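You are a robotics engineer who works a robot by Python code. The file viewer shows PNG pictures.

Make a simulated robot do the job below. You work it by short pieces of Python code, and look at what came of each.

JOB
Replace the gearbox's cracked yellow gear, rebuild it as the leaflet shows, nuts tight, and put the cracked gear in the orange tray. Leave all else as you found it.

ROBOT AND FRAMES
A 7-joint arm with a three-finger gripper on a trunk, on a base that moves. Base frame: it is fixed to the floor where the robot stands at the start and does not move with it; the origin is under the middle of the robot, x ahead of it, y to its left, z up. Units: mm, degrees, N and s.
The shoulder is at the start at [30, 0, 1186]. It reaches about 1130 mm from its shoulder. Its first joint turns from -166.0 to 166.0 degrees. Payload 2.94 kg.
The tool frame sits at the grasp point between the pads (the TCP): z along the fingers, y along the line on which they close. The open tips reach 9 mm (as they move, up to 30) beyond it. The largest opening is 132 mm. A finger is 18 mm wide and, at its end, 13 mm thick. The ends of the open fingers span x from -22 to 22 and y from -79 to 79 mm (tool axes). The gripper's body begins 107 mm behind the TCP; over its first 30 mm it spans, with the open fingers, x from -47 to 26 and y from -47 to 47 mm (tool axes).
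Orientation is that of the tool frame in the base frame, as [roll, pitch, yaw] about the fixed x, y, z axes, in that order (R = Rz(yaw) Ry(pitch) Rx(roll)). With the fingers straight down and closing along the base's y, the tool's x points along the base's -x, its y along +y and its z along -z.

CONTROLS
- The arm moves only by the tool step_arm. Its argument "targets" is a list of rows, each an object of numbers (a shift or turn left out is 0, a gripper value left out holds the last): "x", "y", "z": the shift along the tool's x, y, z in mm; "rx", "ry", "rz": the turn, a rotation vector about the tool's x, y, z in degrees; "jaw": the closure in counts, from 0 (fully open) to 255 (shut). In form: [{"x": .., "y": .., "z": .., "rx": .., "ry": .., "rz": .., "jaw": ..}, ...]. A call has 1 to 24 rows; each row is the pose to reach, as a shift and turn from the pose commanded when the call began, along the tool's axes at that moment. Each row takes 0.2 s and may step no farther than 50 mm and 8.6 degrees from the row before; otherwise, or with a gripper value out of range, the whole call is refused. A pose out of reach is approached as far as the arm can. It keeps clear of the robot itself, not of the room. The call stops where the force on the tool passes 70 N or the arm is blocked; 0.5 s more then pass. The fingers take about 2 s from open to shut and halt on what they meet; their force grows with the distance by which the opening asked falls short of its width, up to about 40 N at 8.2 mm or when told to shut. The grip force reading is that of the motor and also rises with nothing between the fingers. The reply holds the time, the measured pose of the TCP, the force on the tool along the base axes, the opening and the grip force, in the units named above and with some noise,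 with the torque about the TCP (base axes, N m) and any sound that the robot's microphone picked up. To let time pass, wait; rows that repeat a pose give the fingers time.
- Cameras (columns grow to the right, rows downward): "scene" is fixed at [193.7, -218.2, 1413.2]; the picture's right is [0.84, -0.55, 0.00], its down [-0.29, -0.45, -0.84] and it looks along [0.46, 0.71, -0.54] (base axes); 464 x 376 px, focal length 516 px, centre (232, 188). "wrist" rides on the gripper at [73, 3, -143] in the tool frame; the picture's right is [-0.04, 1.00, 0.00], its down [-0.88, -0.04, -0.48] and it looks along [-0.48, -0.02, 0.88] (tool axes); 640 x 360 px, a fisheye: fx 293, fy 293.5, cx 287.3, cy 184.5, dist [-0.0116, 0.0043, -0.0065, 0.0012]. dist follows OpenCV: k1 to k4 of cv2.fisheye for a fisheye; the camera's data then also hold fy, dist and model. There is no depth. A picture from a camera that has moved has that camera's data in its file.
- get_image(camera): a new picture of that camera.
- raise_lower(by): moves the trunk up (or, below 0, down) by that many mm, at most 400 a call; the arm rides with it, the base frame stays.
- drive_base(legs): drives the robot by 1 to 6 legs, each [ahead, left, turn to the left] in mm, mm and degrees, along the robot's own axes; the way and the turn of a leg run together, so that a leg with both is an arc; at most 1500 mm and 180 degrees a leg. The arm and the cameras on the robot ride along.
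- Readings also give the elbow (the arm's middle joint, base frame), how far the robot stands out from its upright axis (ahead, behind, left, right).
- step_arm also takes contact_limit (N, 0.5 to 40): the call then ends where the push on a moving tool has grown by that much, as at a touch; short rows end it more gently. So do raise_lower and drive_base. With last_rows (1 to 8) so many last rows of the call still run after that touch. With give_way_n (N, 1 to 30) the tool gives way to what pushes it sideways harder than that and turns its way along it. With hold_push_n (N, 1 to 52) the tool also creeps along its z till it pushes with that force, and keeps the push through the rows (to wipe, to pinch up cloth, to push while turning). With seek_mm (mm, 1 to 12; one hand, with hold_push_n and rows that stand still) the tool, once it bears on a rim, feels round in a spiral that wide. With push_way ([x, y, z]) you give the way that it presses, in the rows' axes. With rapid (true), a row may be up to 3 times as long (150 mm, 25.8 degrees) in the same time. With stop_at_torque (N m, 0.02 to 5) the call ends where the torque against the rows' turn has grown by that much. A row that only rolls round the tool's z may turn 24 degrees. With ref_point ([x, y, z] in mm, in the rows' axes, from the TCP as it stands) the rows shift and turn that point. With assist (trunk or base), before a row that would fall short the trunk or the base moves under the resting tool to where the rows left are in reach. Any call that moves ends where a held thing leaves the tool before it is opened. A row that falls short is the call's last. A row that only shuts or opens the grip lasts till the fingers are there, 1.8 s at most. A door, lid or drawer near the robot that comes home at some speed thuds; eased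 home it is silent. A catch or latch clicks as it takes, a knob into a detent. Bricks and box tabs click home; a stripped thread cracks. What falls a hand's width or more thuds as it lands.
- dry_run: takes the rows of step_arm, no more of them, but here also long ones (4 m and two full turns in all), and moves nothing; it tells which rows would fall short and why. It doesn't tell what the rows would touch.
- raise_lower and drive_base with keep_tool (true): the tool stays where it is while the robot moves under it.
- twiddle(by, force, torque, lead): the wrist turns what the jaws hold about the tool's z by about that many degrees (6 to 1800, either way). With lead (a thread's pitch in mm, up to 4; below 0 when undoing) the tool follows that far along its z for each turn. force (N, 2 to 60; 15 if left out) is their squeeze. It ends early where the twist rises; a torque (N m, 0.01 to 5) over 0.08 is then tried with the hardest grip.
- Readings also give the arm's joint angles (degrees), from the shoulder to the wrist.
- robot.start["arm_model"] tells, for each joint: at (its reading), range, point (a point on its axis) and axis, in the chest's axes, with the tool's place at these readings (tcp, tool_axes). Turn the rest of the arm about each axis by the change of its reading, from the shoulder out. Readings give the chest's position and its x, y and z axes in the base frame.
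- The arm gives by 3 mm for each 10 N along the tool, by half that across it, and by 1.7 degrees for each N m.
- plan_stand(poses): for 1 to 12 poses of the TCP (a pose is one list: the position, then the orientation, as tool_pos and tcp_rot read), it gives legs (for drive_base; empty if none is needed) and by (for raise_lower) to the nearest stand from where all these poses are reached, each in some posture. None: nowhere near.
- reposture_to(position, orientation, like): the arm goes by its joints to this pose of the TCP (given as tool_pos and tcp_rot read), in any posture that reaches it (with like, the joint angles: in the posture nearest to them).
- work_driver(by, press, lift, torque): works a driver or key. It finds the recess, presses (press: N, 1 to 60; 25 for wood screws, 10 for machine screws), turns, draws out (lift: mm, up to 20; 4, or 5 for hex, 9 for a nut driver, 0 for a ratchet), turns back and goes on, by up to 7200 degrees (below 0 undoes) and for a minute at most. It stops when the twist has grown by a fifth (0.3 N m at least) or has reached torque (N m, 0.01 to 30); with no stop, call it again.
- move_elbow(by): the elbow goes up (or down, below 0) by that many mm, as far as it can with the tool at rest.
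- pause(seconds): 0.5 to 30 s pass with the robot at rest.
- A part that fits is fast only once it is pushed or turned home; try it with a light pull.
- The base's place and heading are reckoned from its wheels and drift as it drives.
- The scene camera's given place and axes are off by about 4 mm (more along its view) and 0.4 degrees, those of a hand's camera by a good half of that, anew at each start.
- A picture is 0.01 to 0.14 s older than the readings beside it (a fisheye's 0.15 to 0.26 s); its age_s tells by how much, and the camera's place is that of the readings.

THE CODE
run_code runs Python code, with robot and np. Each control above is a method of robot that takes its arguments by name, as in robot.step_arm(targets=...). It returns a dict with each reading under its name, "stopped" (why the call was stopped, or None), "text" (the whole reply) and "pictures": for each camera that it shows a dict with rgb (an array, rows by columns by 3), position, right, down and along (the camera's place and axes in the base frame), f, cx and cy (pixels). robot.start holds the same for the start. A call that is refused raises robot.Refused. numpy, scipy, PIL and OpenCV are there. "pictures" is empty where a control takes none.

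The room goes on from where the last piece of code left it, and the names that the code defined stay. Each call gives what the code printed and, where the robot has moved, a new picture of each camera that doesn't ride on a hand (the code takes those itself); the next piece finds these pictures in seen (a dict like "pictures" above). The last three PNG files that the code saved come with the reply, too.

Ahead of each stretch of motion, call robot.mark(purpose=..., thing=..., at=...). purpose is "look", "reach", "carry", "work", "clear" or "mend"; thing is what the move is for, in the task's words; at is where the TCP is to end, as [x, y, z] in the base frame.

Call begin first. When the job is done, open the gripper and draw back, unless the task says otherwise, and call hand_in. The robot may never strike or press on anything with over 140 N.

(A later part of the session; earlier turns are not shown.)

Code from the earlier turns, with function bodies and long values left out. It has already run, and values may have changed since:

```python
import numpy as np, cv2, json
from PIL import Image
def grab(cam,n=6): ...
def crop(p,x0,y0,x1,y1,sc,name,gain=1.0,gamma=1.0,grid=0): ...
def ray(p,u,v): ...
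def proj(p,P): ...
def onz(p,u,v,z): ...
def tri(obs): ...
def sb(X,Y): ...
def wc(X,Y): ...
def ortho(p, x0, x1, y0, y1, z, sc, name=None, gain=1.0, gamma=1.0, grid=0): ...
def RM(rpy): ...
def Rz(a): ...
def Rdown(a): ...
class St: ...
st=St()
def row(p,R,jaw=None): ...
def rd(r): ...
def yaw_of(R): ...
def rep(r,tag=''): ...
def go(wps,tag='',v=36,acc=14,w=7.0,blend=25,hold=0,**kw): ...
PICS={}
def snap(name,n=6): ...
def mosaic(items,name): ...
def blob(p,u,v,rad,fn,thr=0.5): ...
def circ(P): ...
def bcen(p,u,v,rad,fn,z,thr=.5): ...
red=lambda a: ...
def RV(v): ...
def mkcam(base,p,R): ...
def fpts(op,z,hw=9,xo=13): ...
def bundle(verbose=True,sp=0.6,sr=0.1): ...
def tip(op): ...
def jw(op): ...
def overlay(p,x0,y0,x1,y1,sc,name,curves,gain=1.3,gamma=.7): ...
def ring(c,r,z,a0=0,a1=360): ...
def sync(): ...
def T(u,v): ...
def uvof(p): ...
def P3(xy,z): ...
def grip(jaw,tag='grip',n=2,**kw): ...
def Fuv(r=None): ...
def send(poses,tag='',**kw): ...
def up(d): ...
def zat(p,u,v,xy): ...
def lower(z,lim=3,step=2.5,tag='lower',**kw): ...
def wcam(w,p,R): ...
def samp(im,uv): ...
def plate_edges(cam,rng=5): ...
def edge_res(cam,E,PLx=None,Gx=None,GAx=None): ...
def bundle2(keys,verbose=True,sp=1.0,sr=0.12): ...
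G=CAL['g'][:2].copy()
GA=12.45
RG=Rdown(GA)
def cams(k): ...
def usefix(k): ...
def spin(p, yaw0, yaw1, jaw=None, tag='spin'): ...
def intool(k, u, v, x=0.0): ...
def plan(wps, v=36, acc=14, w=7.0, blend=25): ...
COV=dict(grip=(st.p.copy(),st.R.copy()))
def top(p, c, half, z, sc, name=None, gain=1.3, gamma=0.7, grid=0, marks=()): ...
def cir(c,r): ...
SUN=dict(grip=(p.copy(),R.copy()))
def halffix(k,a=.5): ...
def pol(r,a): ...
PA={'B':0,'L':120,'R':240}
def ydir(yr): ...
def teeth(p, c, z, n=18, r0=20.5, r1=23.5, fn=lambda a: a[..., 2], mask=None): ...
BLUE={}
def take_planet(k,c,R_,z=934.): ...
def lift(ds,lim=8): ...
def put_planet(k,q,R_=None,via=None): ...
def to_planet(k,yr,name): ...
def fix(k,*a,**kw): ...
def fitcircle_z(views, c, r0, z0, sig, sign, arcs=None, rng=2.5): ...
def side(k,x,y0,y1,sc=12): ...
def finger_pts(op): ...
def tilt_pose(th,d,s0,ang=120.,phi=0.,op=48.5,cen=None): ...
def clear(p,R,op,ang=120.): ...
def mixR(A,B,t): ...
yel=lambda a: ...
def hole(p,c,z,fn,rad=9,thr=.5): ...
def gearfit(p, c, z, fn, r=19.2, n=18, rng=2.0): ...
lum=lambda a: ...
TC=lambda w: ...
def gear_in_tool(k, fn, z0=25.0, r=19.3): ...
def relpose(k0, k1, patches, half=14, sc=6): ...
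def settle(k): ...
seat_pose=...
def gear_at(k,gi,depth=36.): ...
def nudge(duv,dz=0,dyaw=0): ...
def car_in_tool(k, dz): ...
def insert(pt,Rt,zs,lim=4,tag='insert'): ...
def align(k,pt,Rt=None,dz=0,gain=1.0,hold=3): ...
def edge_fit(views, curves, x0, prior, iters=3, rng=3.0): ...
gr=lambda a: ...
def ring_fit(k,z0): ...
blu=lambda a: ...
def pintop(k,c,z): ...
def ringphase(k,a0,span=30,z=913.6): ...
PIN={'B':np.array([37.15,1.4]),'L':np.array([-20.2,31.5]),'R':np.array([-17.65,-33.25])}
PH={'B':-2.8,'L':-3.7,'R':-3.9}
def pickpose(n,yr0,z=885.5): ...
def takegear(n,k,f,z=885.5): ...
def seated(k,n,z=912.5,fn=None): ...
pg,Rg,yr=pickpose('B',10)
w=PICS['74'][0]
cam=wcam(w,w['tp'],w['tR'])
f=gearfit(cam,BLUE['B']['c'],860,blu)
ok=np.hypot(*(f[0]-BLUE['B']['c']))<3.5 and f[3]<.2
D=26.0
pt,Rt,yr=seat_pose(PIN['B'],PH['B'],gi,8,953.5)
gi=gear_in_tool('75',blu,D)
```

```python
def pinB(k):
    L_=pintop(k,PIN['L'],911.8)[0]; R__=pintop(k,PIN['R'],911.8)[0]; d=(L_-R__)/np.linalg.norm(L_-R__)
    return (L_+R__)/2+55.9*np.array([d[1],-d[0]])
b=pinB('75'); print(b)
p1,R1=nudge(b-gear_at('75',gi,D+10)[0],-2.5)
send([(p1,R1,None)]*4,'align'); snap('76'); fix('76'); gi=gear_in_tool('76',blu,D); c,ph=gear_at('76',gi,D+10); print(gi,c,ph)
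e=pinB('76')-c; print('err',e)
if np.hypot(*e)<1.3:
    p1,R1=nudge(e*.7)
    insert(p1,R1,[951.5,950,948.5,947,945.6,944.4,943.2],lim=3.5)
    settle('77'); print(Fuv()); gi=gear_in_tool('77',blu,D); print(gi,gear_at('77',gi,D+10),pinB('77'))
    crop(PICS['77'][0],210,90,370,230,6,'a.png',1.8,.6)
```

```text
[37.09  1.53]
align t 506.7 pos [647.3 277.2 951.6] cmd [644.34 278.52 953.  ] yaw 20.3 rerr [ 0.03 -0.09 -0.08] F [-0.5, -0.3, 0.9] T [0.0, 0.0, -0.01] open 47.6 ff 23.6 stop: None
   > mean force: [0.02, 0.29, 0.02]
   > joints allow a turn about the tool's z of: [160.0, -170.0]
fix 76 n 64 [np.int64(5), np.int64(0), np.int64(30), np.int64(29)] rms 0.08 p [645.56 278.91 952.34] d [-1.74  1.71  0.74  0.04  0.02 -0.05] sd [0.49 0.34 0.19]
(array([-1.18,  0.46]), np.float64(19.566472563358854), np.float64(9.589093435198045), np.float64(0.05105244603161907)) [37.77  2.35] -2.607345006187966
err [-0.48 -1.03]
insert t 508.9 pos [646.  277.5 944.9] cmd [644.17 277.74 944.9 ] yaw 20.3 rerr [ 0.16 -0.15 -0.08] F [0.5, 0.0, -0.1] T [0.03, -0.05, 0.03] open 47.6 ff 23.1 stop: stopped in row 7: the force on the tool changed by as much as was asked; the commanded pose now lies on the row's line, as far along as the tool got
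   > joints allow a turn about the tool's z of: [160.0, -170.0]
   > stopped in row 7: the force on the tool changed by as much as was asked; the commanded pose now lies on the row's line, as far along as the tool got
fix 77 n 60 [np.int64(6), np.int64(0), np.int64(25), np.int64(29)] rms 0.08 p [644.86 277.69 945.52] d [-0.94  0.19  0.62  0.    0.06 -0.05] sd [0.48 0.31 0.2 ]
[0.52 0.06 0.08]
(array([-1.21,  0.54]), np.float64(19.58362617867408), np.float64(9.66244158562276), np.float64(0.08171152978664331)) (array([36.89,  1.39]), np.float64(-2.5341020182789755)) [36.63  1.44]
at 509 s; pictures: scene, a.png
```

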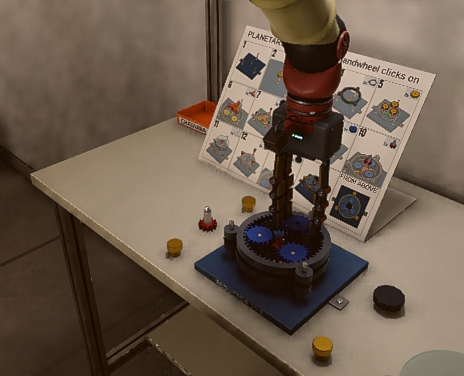

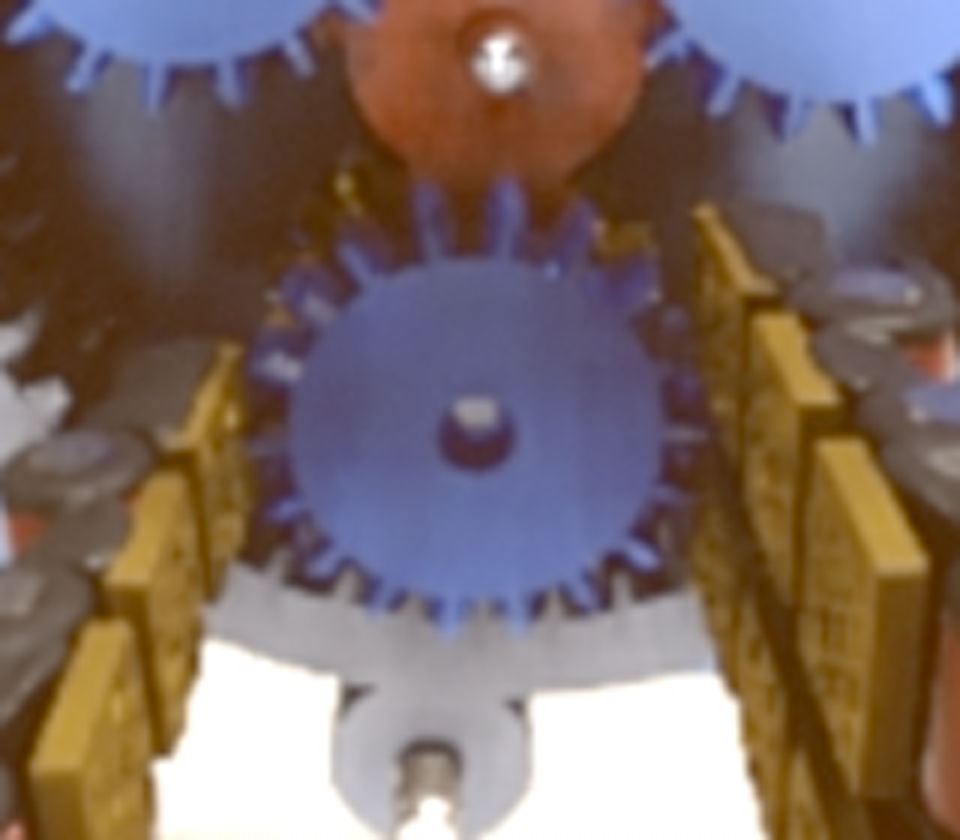

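```python
robot.mark(purpose="clear",thing="blue gear",at=[float(st.p[0]),float(st.p[1]),975])
send([(st.p,st.R,jw(56))]*2,'open'); snap('78'); fix('78')
GF={n:seated('78',n) for n in 'BLR'}
print('C',pintop('78',np.zeros(2),910.2)[0])
for n in 'BLR':
    c=GF[n][0]-np.array([-.4,0.1]); be=np.degrees(np.arctan2(c[1],c[0])); be=(be-PA[n]+180)%360-180
    print(n,'beta',be,'sun gap',2.5*be-1.5*GF[n][2])
crop(PICS['78'][0],140,30,440,300,4,'a.png',1.3,.7)
ims=[]
for k in ['22','23','24','69g','74g']:
    w=PICS[k][0]; print(k,w['tp'],w.get('fp'),round(yaw_of(w['tR'])-GA,1),w['open'])
    cam=wcam(w,w.get('fp',w['tp']),w.get('fR',w['tR']))
    if k in('24','69g','74g'): ims.append(top(cam,(-5,165),26,860,9,None,grid=10))
Image.fromarray(np.hstack(ims)).save('b.png')
print(SUN)
```

```text
open t 510.4 pos [646.4 277.7 944.9] cmd [644.17 277.74 944.9 ] yaw 20.3 rerr [ 0.03 -0.09 -0.08] F [1.1, 0.0, -0.3] T [0.04, -0.02, 0.06] open 56.9 ff 0.0 stop: None
   > mean force: [0.13, 0.04, 0.07]
   > joints allow a turn about the tool's z of: [160.0, -170.0]
fix 78 n 49 [np.int64(3), np.int64(0), np.int64(18), np.int64(28)] rms 0.07 p [645.74 277.86 945.46] d [-0.66  0.16  0.56  0.    0.04 -0.05] sd [0.53 0.32 0.24]
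B gear (array([37.32,  1.09]), np.float64(19.60700520577997), np.float64(-2.5981599118228385), np.float64(0.09627785549544221))
L gear (array([-19.74,  31.6 ]), np.float64(19.720247560818088), np.float64(-4.019597350583566), np.float64(0.052368888399374924))
R gear (array([-17.32, -33.17]), np.float64(19.65084583112983), np.float64(-3.4796034889136003), np.float64(0.05440667258943499))
C [-0.2   0.27]
B beta 1.5049454145660093 sun gap 7.659603404149281
L beta 1.5532176788052539 sun gap 9.912440222888483
R beta 3.046645143483488 sun gap 12.83601809207912
22 [612.4 270.  951.5] [611.16 270.23 951.63] 0.0 13.6
23 [610.4 269.2 994.8] [610.65 270.38 992.7 ] 0.0 13.6
24 [570.7 429.  898.8] [570.4  429.73 899.43] 0.1 13.6
69g [549.7 504.2 886.8] None 70.5 47.4
74g [631.3 515.9 884.2] None 10.4 47.6
{'grip': (array([611.16, 270.23, 951.63]), array([[-0.98, -0.22,  0.  ],
       [-0.22,  0.98, -0.  ],
       [-0.  , -0.  , -1.  ]])), 'put': (array([570.4 , 429.73, 899.43]), array([[-0.98, -0.22, -0.01],
       [-0.22,  0.98,  0.01],
       [ 0.  ,  0.01, -1.  ]]))}
at 510 s; pictures: scene, a.png, b.png
```

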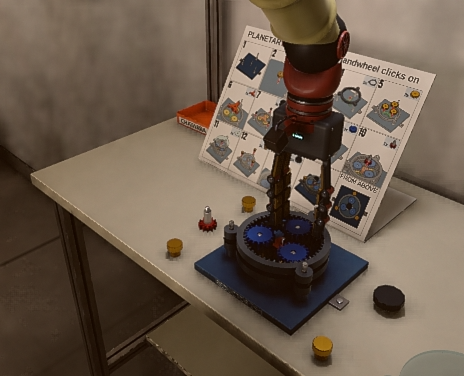

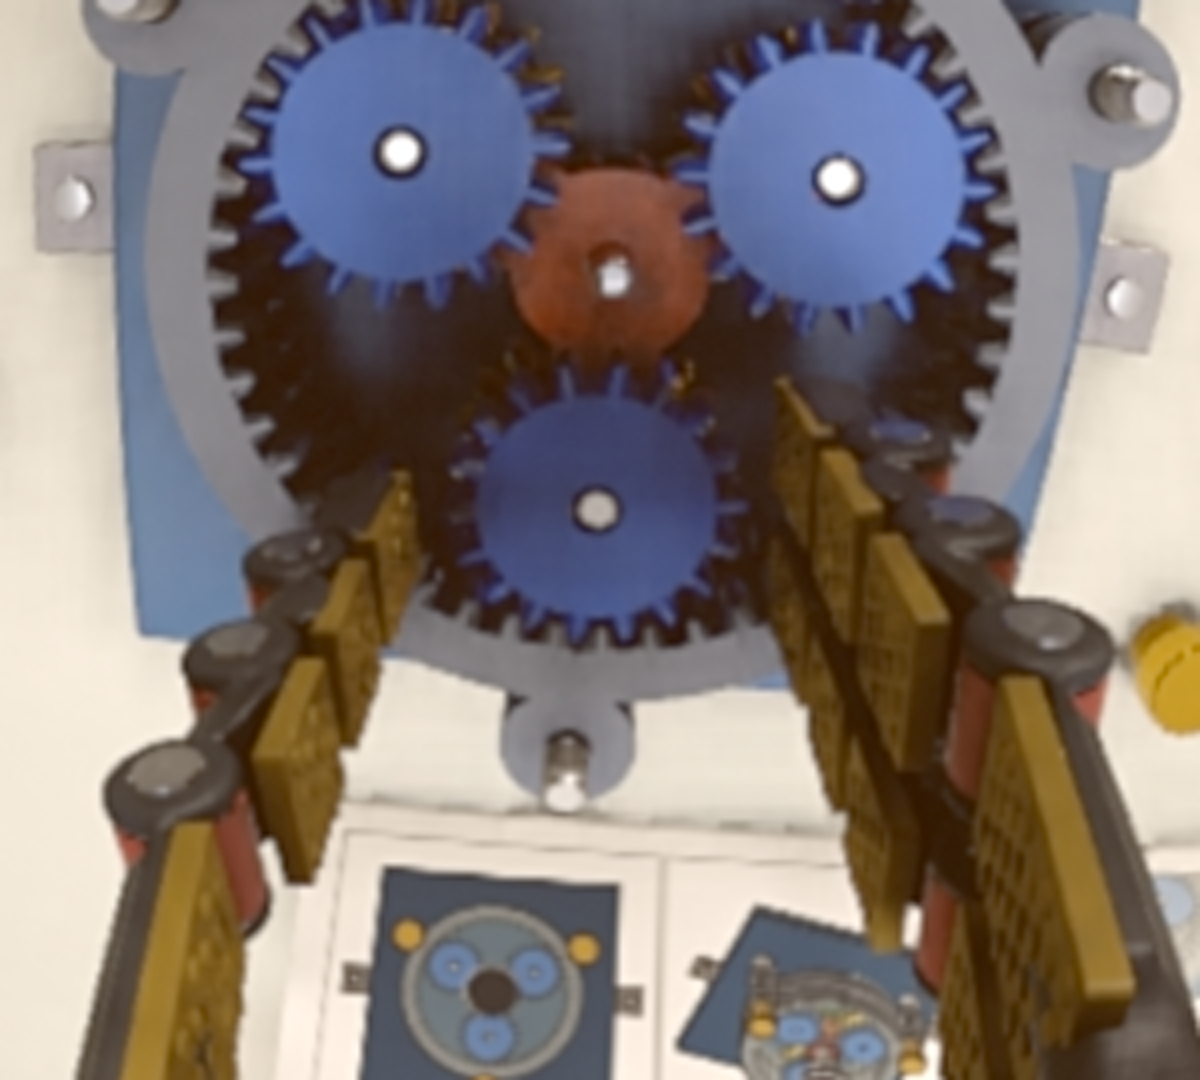

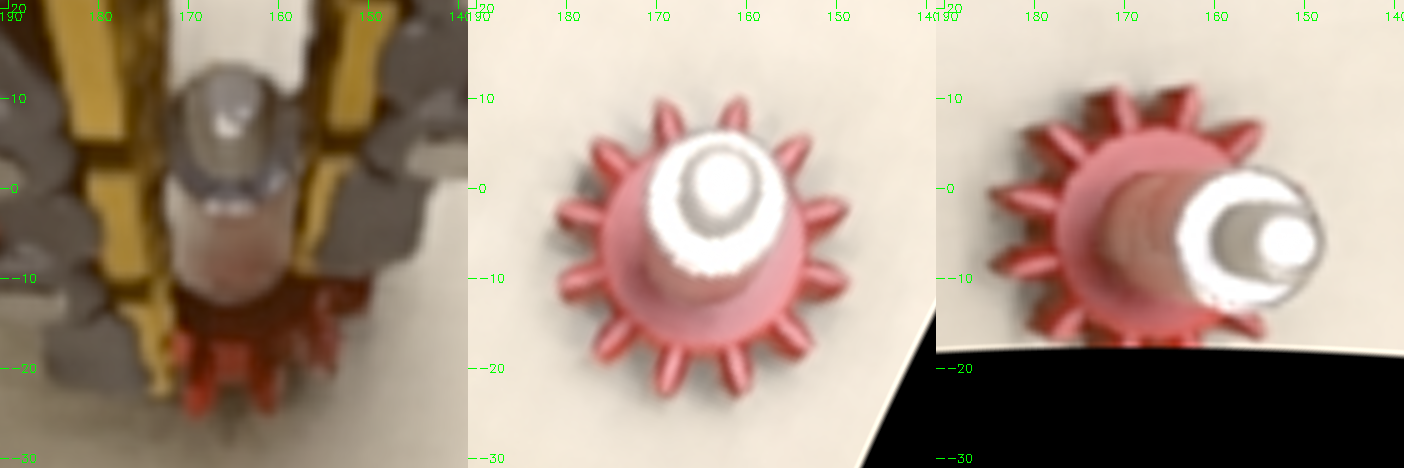

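```python
ps=P3(T(-6.0,165.2),899.4)
robot.mark(purpose="reach",thing="red sun gear",at=[float(x) for x in ps])
go([(P3(st.p,966),st.R,None),(P3(T(5,125),962),RG,jw(30)),(P3(ps,950),RG,None),(P3(ps,928),RG,None)],'toSun',blend=16,hold=3)
snap('79'); fix('79'); w=cams('79')[0]; w2=wcam(PICS['79'][0],PICS['79'][0]['tp'],PICS['79'][0]['tR'])
print(uvof(st.mp),uvof(st.p),uvof(PICS['79'][0]['fp']))
a=top(w,(-6,165),26,860,12,None,grid=5,marks=[np.array([np.array([-6,165.2])+pol(11.3,b) for b in range(0,361,10)])])
b=top(w,(-6,165),26,884.6,12,None,grid=5,marks=[np.array([np.array([-6,165.2])+pol(6.8,b) for b in range(0,361,10)])])
Image.fromarray(np.hstack([a,b])).save('a.png')
```

```text
toSun t 512.9 pos [569.1 428.9 927.6] cmd [568.7  429.38 928.  ] yaw 12.5 rerr [ 0.31 -0.03  0.05] F [-0.6, 0.0, 0.4] T [0.03, 0.0, -0.01] open 29.3 ff 0.1 stop: None
   > mean force: [-0.09, 0.19, -0.17]
   > joints allow a turn about the tool's z of: [140.0, -190.0]
fix 79 n 126 [np.int64(20), np.int64(63), np.int64(31), np.int64(12)] rms 0.09 p [569.17 428.92 929.63] d [ 0.07  0.02  2.03 -0.11  0.   -0.11] sd [0.28 0.22 0.46]
[ -5.71 164.64] [ -6.  165.2] [ -5.63 164.65]
at 513 s; pictures: scene, a.png
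```

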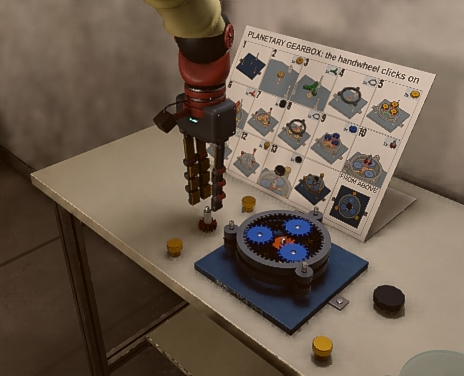

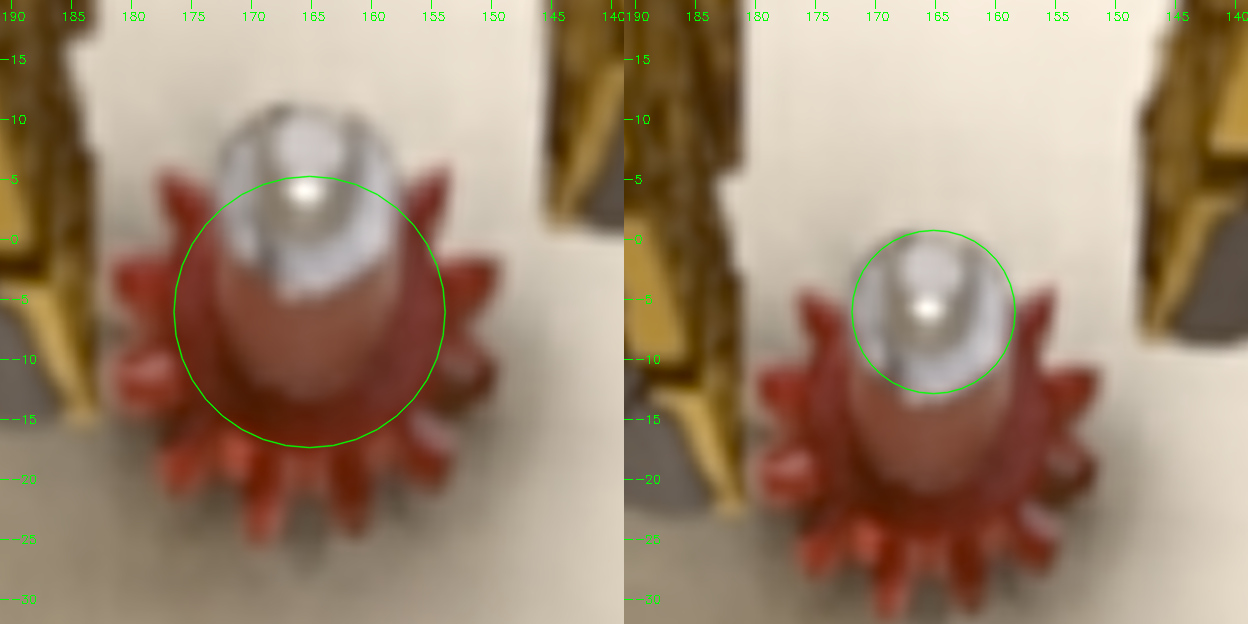

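```python
p1,R1=nudge((-0.4,0.7)); p1[2]=898.6
go([(p1,R1,None)],'down',v=16,acc=8,hold=1); grip(jw(3)); snap('80'); fix('80')
def sunview(k,z0=39.,sc=12,marks=()):
    cam=wcam(PICS[k][0],P3(G,900.),RG); return top(cam,(0,0),22,900-z0,sc,None,1.8,.6,grid=5,marks=marks)
pc=P3(T(-0.1,0.0),951.6); Rc=Rdown(GA+10)
robot.mark(purpose="carry",thing="red sun gear",at=[float(x) for x in pc])
go([(P3(st.p,976),st.R,None),(P3(pc,982),Rc,None),(P3(pc,968),Rc,None)],'carrySun',blend=14,hold=3)
snap('81'); fix('81'); print(uvof(PICS['81'][0]['fp']),yaw_of(PICS['81'][0]['fR'])-GA)
mk=[np.array([pol(11.3,b) for b in range(0,361,10)])]+[np.array([pol(11.3,b),pol(17,b)]) for b in range(15,360,30)]
Image.fromarray(np.hstack([sunview(k,marks=mk) for k in ['22','80','81']])).save('a.png')
crop(PICS['81'][0],140,30,440,300,4,'b.png',1.3,.7)
```

```text
down t 514.0 pos [569.7 430.  898.9] cmd [568.15 429.98 898.6 ] yaw 12.5 rerr [ 0.22 -0.05  0.05] F [0.5, -0.1, -0.3] T [0.01, 0.01, 0.0] open 29.3 ff 0.0 stop: None
   > joints allow a turn about the tool's z of: [140.0, -190.0]
grip t 515.3 pos [570.2 430.3 898.7] cmd [568.15 429.98 898.6 ] yaw 12.6 rerr [0.2  0.04 0.15] F [0.2, -0.4, -0.5] T [0.0, 0.0, 0.02] open 13.1 ff 34.6 stop: None
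   > mean force: [0.0, -0.07, -0.08]
   > joints allow a turn about the tool's z of: [140.0, -190.0]
fix 80 n 125 [np.int64(24), np.int64(56), np.int64(41), np.int64(4)] rms 0.07 p [569.38 430.27 900.04] d [-0.82 -0.03  1.34 -0.08 -0.   -0.18] sd [0.24 0.2  0.37]
carrySun t 518.0 pos [612.7 268.3 966.7] cmd [610.07 269.34 968.  ] yaw 22.3 rerr [ 0.28  0.11 -0.15] F [0.3, -0.3, -0.1] T [0.0, -0.02, 0.01] open 13.1 ff 34.2 stop: None
   > mean force: [-0.02, 0.25, -0.56]
   > joints allow a turn about the tool's z of: [170.0, -170.0]
fix 81 n 133 [np.int64(16), np.int64(37), np.int64(39), np.int64(41)] rms 0.13 p [610.75 269.03 967.91] d [-1.95  0.73  1.21 -0.02 -0.1  -0.  ] sd [0.28 0.35 0.16]
[ 0.5  -0.44] 9.849503811964471
at 518 s; pictures: scene, a.png, b.png
```

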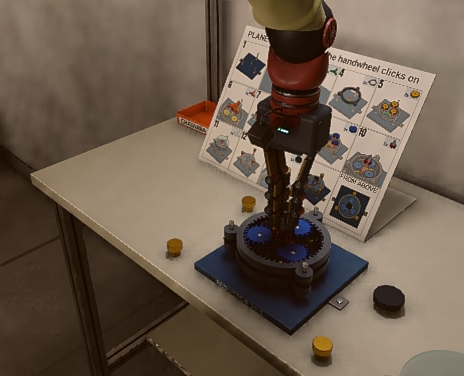

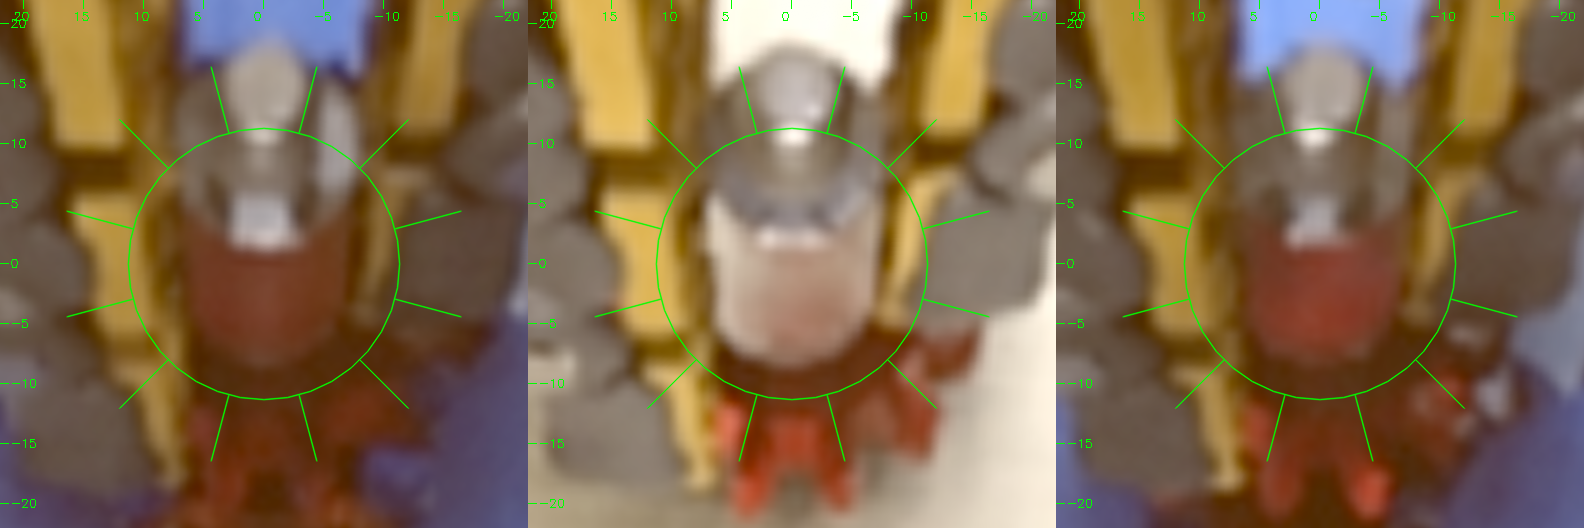

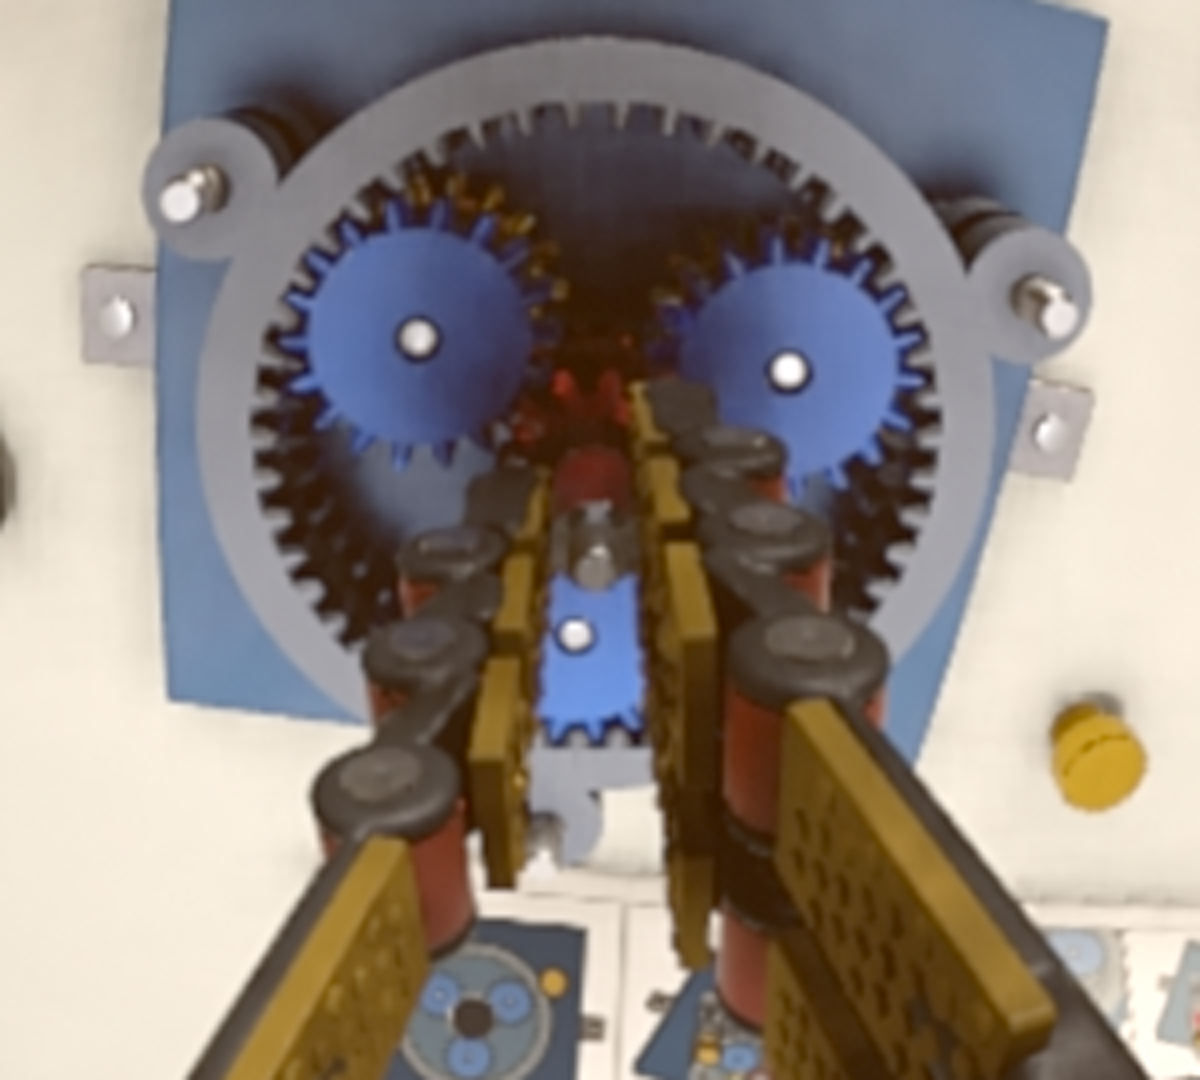

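```python
def sunerr(k):
    w=PICS[k][0]; C=np.mean([pintop(k,PIN[n],911.8)[0] for n in 'BLR'],0); a=yaw_of(w['fR'])-GA
    s=uvof(w['fp'])+(Rz(a)@[-1.15,-.5,0])[:2]; print(' centre',C,'sun',s,'yaw',a); return C-s
e=sunerr('81'); p1,R1=nudge(e*.85,-3.5)
send([(p1,R1,None)]*4,'align'); snap('82'); fix('82'); e=sunerr('82')
if np.hypot(*e)<1.2:
    p1,R1=nudge(e*.7)
    insert(p1,R1,[963,961.5,960,958,955.5,953,951.5,950.3],lim=3.5)
    settle('83'); print(Fuv()); sunerr('83')
    crop(PICS['83'][0],200,70,380,250,5,'a.png',1.8,.6)
```

```text
centre [-0.44 -0.12] sun [-0.55 -1.13] yaw 9.849503811964471
align t 518.9 pos [610.7 270.2 964.6] cmd [609.98 270.2  964.5 ] yaw 22.3 rerr [ 0.28  0.11 -0.15] F [0.0, -0.6, 0.2] T [-0.01, 0.0, -0.02] open 13.1 ff 34.2 stop: None
   > mean force: [0.18, 0.03, -0.54]
   > joints allow a turn about the tool's z of: [170.0, -170.0]
fix 82 n 129 [np.int64(16), np.int64(36), np.int64(36), np.int64(41)] rms 0.11 p [610.53 269.93 964.76] d [-0.17 -0.27  0.16 -0.01 -0.13 -0.  ] sd [0.27 0.34 0.15]
 centre [-0.54 -0.1 ] sun [-0.57 -0.21] yaw 9.84855674110107
insert t 521.3 pos [611.1 269.  951.6] cmd [609.98 270.28 951.6 ] yaw 22.3 rerr [ 0.13 -0.05 -0.15] F [1.0, -1.7, 0.6] T [-0.06, -0.03, 0.0] open 13.1 ff 34.3 stop: stopped in row 8: the force on the tool changed by as much as was asked; the commanded pose now lies on the row's line, as far along as the tool got
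   > joints allow a turn about the tool's z of: [170.0, -170.0]
   > stopped in row 8: the force on the tool changed by as much as was asked; the commanded pose now lies on the row's line, as far along as the tool got
fix 83 n 117 [np.int64(14), np.int64(32), np.int64(31), np.int64(40)] rms 0.12 p [610.94 269.91 951.83] d [-0.16  0.91  0.23  0.01 -0.07 -0.04] sd [0.23 0.31 0.15]
[ 0.29 -2.69  0.03]
 centre [-0.49 -0.22] sun [-0.18 -0.31] yaw 9.806771579579099
at 522 s; pictures: scene, a.png
```

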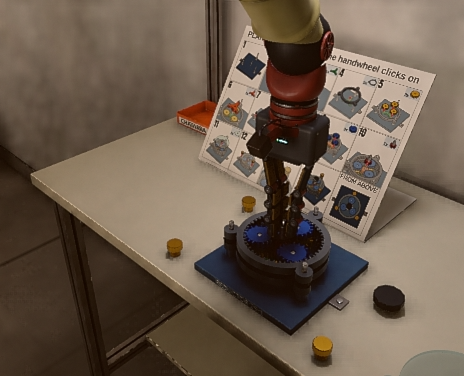

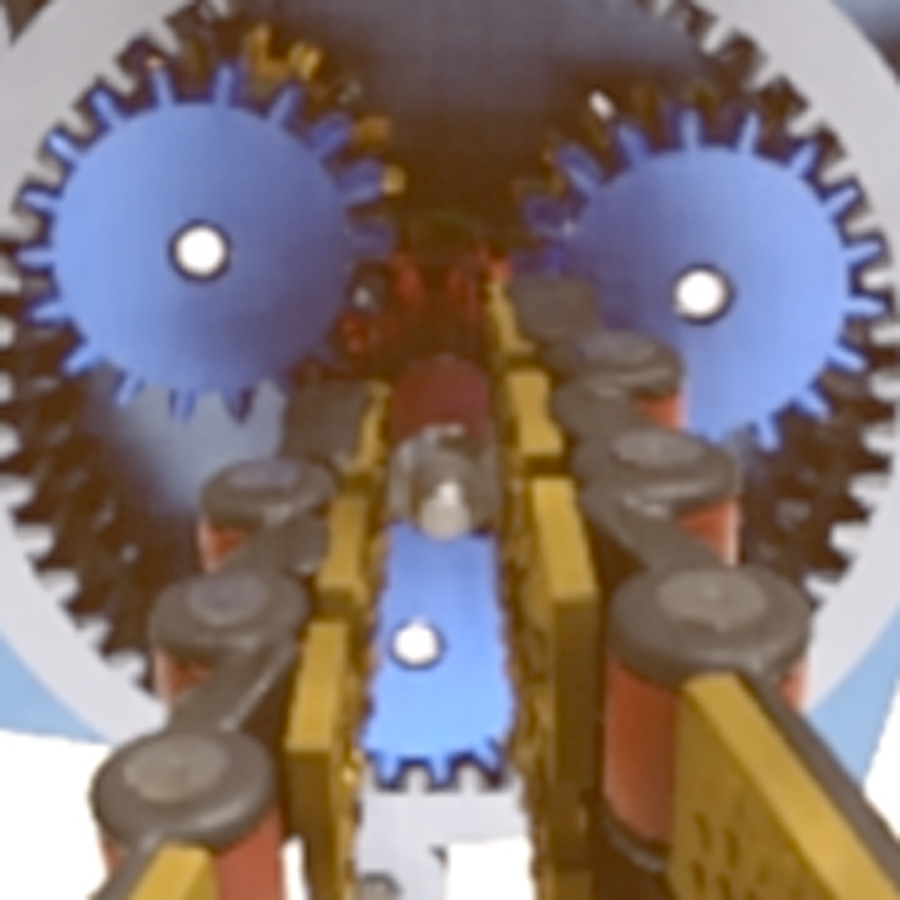

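```python
robot.mark(purpose="clear",thing="red sun gear",at=[float(st.p[0]),float(st.p[1]),985])
send([(st.p,st.R,jw(42))],'open'); settle('84')
print(COV)
for k in ['17','18','19','20','21']:
    w=PICS[k][0]; print(k,w['tp'],w.get('fp'),round(yaw_of(w['tR'])-GA,1),w['open'])
crop(PICS['84'][0],170,50,410,270,4,'a.png',1.8,.6)
Image.fromarray(np.vstack([np.hstack([crop(PICS[k][0],110,20,470,320,2,'t.png',1.2,.8) for k in ks]) for ks in (['17','18'],['19','20'])])).save('b.png')
```

```text
open t 522.7 pos [611.5 271.2 952. ] cmd [609.98 270.28 951.6 ] yaw 22.3 rerr [ 0.09  0.04 -0.15] F [0.6, 0.4, -1.0] T [0.02, 0.01, 0.0] open 41.8 ff 0.0 stop: None
   > mean force: [0.28, -0.92, 0.02]
   > joints allow a turn about the tool's z of: [170.0, -170.0]
fix 84 n 89 [np.int64(3), np.int64(31), np.int64(15), np.int64(40)] rms 0.12 p [610.52 270.66 951.94] d [-1.08 -0.44 -0.16 -0.   -0.08 -0.01] sd [0.26 0.32 0.21]
{'grip': (array([610.16, 269.02, 951.92]), array([[-0.98, -0.21,  0.  ],
       [-0.21,  0.98,  0.  ],
       [-0.  ,  0.  , -1.  ]])), 'put': (array([644.81, -41.44, 886.44]), array([[-0.98, -0.21,  0.  ],
       [-0.21,  0.98,  0.  ],
       [-0.  ,  0.  , -1.  ]]))}
17 [609.8 270.4 986.5] [608.89 270.4  987.05] 0.1 58.2
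18 [610.7 268.3 950.5] [610.16 269.02 951.92] -0.4 30.7
19 [610.5 268.3 999.3] [610.5  269.41 997.54] -0.4 30.7
20 [645.1 -41.8 886.7] [644.81 -41.44 886.44] -0.4 30.7
21 [608.8 269.6 988.6] [608.12 268.49 988.2 ] 0.0 25.4
at 523 s; pictures: scene, a.png, t.png, b.png
```

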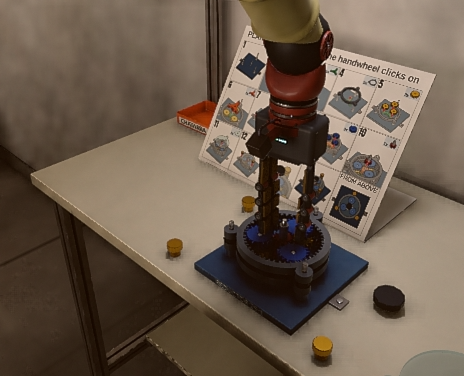

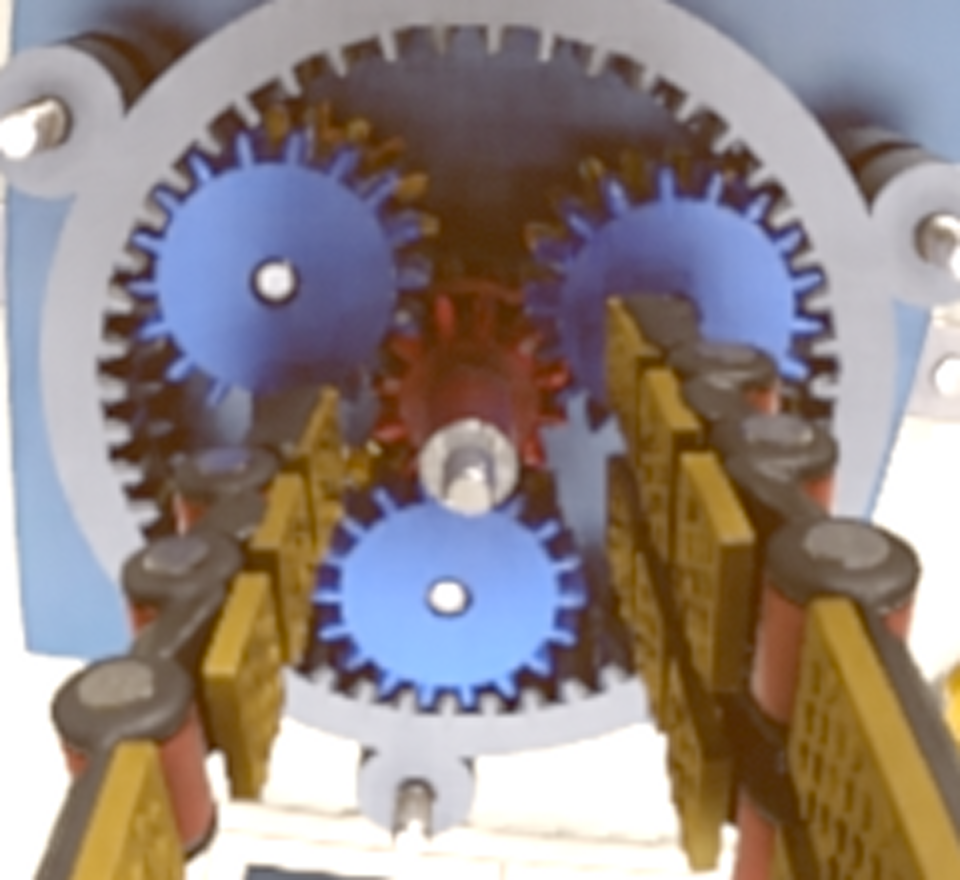

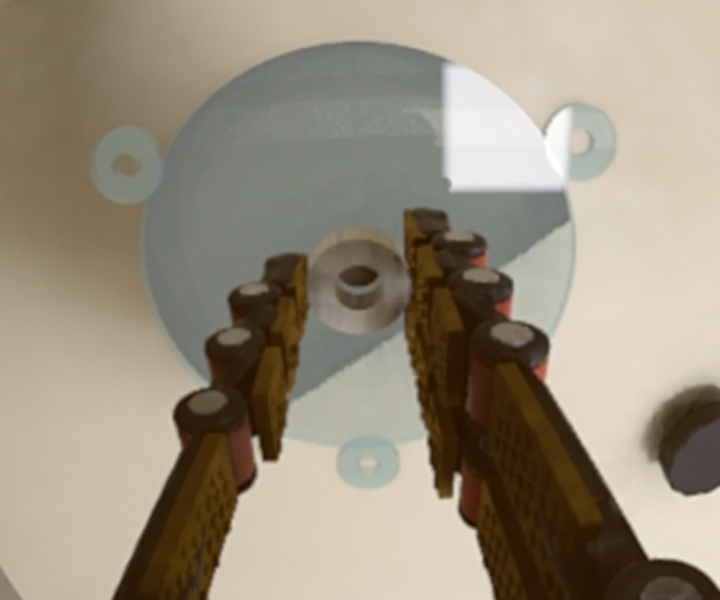

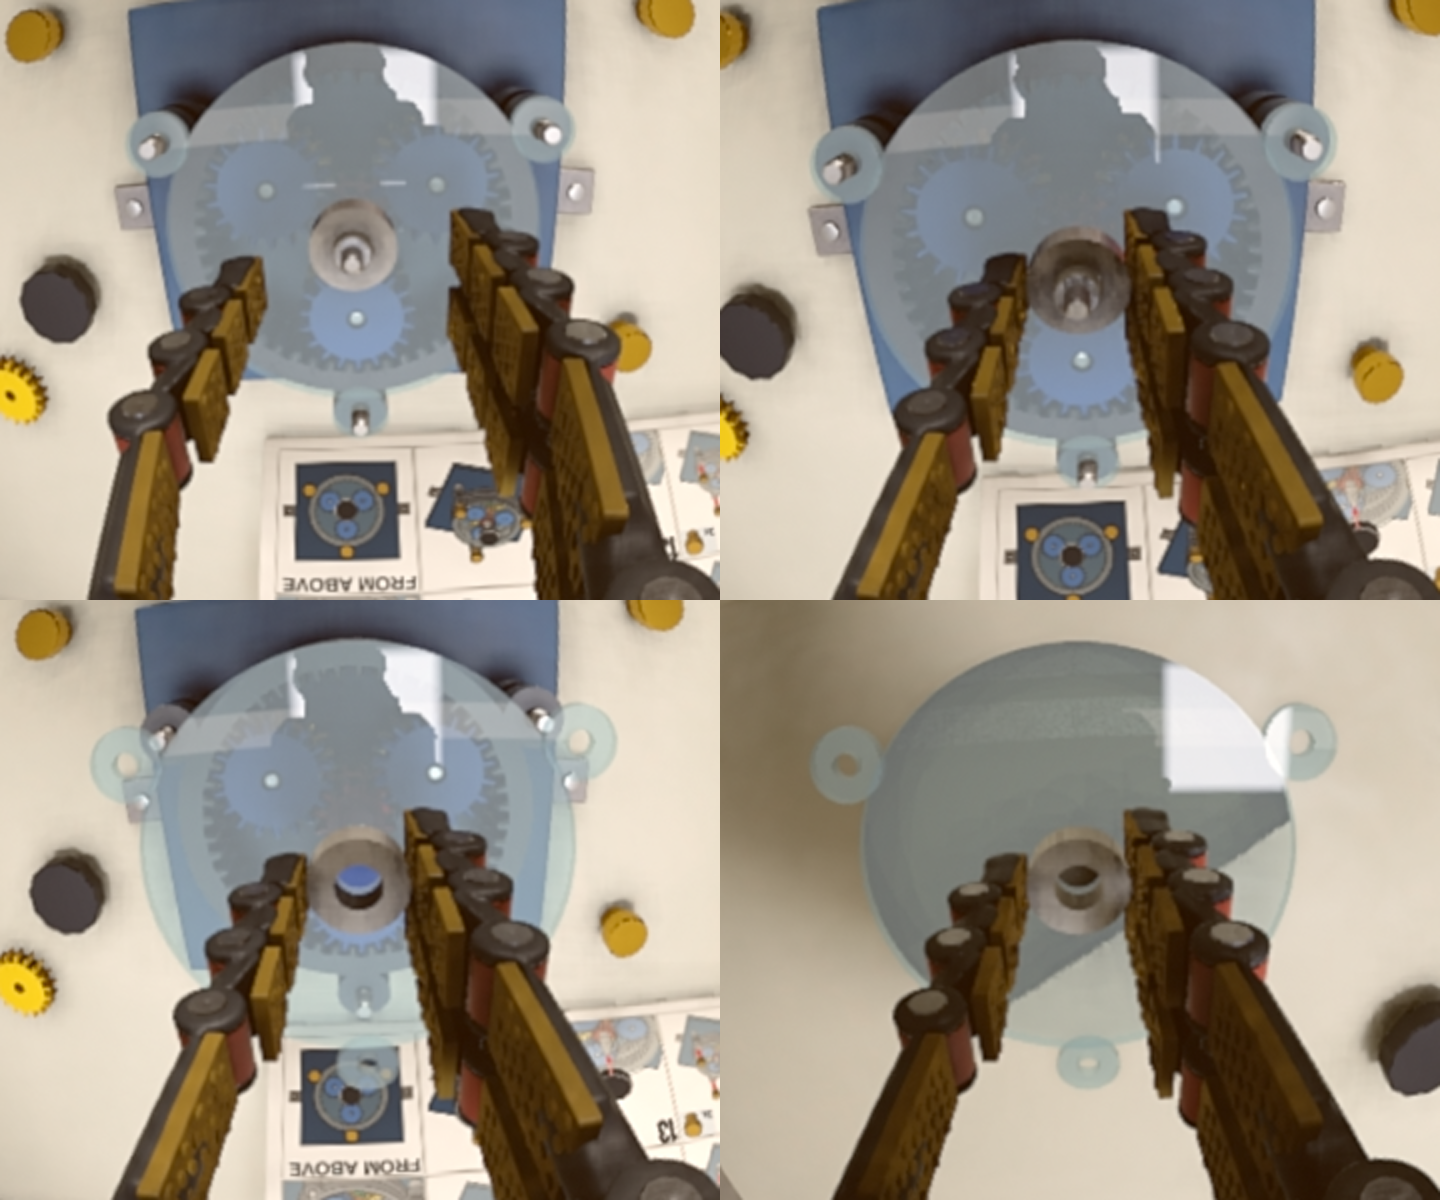

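```python
pcv,Rcv=COV['put']; Rcv=Rdown(GA-0.4)
robot.mark(purpose="reach",thing="cover",at=[float(x) for x in pcv])
go([(P3(st.p,992),st.R,None),(P3(T(-15,-120),985),Rcv,None),(P3(pcv,930),Rcv,None),(P3(pcv,902),Rcv,None)],'toCover',blend=20,hold=3)
snap('85'); fix('85'); w=PICS['85'][0]; print(uvof(st.mp),uvof(pcv))
c0=uvof(pcv)
def covmarks(c,a=0): return [np.array([c+pol(82.9,PA[n]+a)+pol(r,b) for b in range(0,361,15)]) for n in 'BLR' for r in (4.2,12.4)]+[np.array([c+pol(73.6,b) for b in range(0,361,5)])]
ims=[top(wcam(PICS[k][0],PICS[k][0]['tp'],PICS[k][0]['tR']),c0,100,854.2,4.5,None,1.1,.8,grid=20,marks=covmarks(c0)) for k in ('20','85')]
Image.fromarray(np.hstack(ims)).save('a.png')
```

```text
toCover t 526.7 pos [646.7 -42.1 900.3] cmd [644.81 -41.44 902.  ] yaw 12.2 rerr [0.17 0.14 0.15] F [0.6, -0.9, 0.7] T [0.01, -0.01, -0.01] open 41.8 ff 0.1 stop: None
   > mean force: [-0.05, -0.14, -0.25]
   > joints allow a turn about the tool's z of: [180.0, -150.0]
fix 85 n 116 [np.int64(33), np.int64(33), np.int64(0), np.int64(50)] rms 0.05 p [646.69 -42.13 900.89] d [-0.01 -0.03  0.59  0.03  0.03 -0.04] sd [0.61 0.47 0.68]
[ -31.48 -312.01] [ -33.18 -310.96]
at 527 s; pictures: scene, a.png
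```

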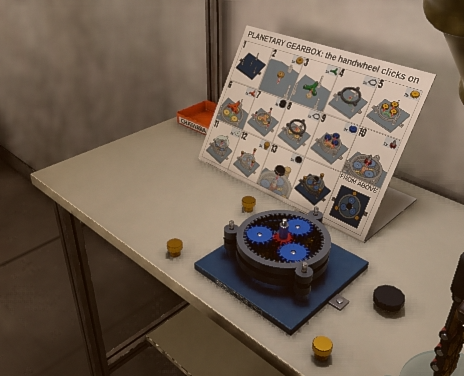

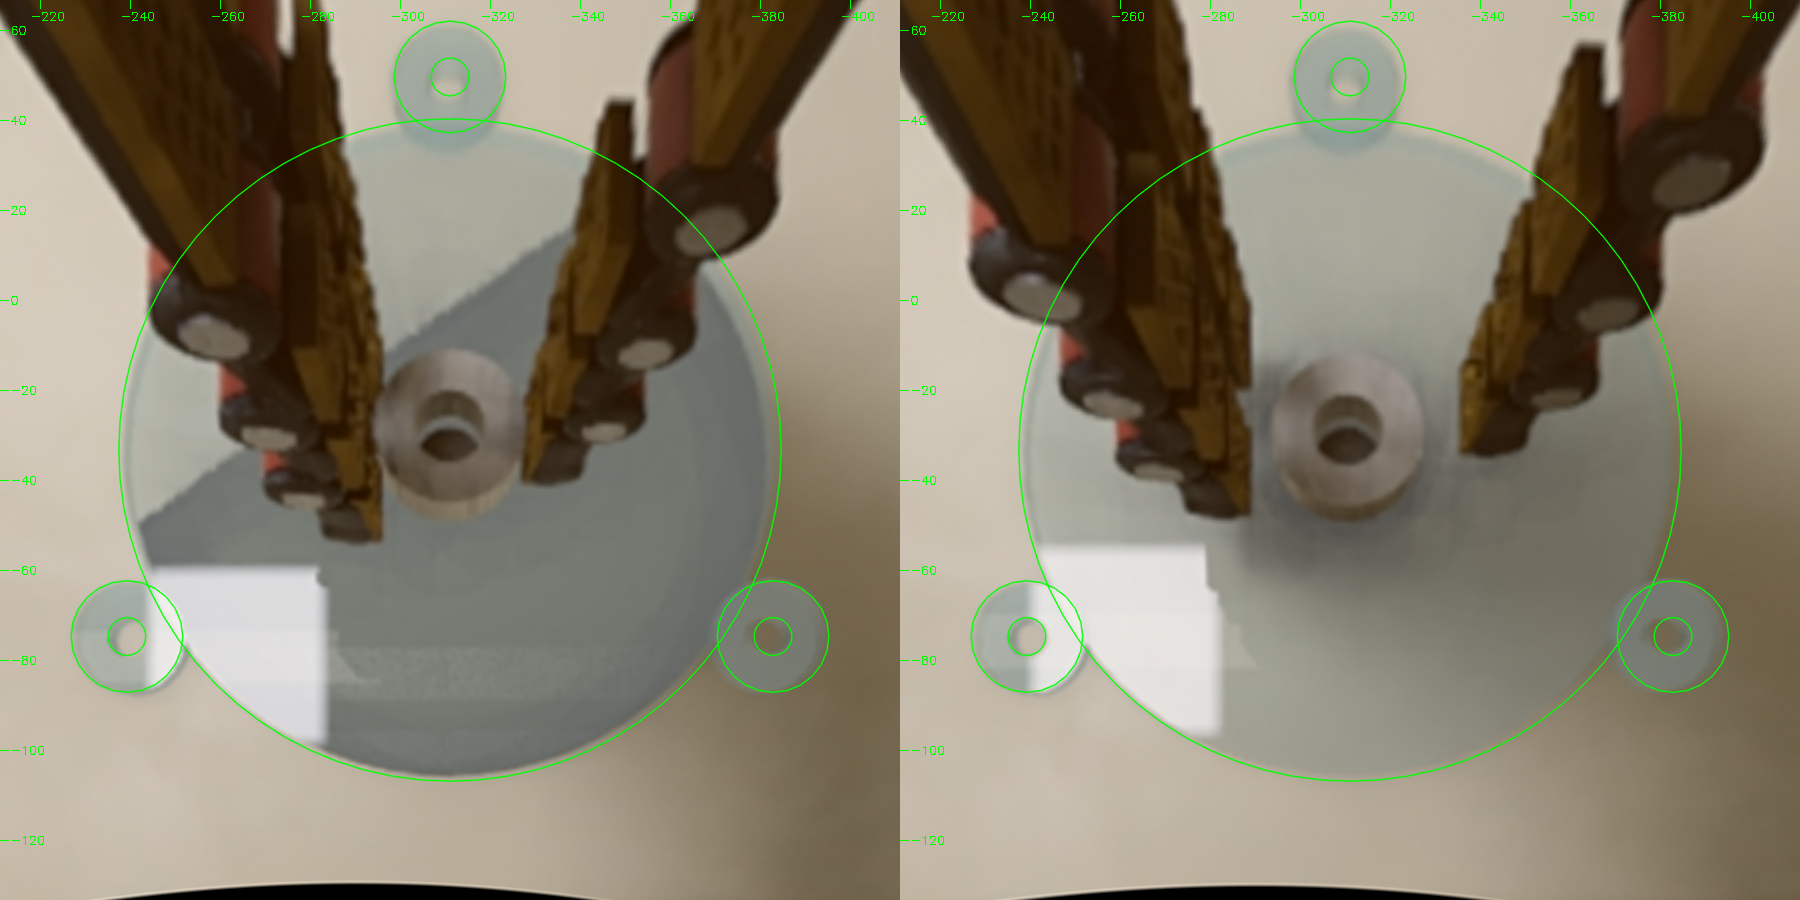

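```python
p1,R1=nudge((-1.5,0.8)); p1[2]=887.3
go([(p1,R1,None)],'down',v=12,acc=8,hold=1); grip(jw(20)); snap('86')
pc=P3(COV['grip'][0],951.9); Rc=Rdown(GA-0.4)
robot.mark(purpose="carry",thing="cover",at=[float(x) for x in pc])
go([(P3(st.p,985),st.R,None),(P3(T(-8,-90),996),Rc,None),(P3(pc,996),Rc,None),(P3(pc,988),Rc,None)],'carryCover',blend=30,hold=3)
snap('87'); fix('87'); print(uvof(PICS['87'][0]['fp']),yaw_of(PICS['87'][0]['fR'])-GA)
def covview(k,z0=32.4,sc=4.5): return top(wcam(PICS[k][0],P3(G,900.),RG),(0,0),100,900-z0,sc,None,1.1,.8,grid=20,marks=covmarks(np.zeros(2)))
Image.fromarray(np.hstack([covview(k) for k in ('19','87')])).save('a.png')
```

```text
down t 527.6 pos [644.9 -40.9 886.2] cmd [643.17 -40.99 887.3 ] yaw 12.1 rerr [0.15 0.24 0.05] F [1.1, 0.4, -0.1] T [-0.02, 0.02, 0.02] open 41.8 ff 0.1 stop: None
   > joints allow a turn about the tool's z of: [180.0, -150.0]
grip t 529.0 pos [644.8 -41.5 886.9] cmd [643.17 -40.99 887.3 ] yaw 12.1 rerr [0.06 0.22 0.05] F [-0.1, 0.1, -0.4] T [-0.04, -0.04, -0.03] open 30.3 ff 38.8 stop: None
   > mean force: [0.08, 0.0, 0.02]
   > joints allow a turn about the tool's z of: [180.0, -150.0]
carryCover t 532.7 pos [611.  269.  987.1] cmd [610.16 269.02 988.  ] yaw 12.1 rerr [0.1  0.02 0.05] F [-0.1, -0.1, -1.1] T [0.06, -0.01, 0.0] open 30.3 ff 38.9 stop: None
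   > mean force: [0.2, 0.35, -0.97]
   > joints allow a turn about the tool's z of: [160.0, -180.0]
fix 87 n 99 [np.int64(2), np.int64(53), np.int64(21), np.int64(23)] rms 0.18 p [611.18 268.68 987.37] d [ 0.18 -0.32  0.27  0.01  0.02  0.01] sd [0.31 0.41 0.26]
[ 0.85 -0.88] -0.33892677159107265
at 533 s; pictures: scene, a.png
```

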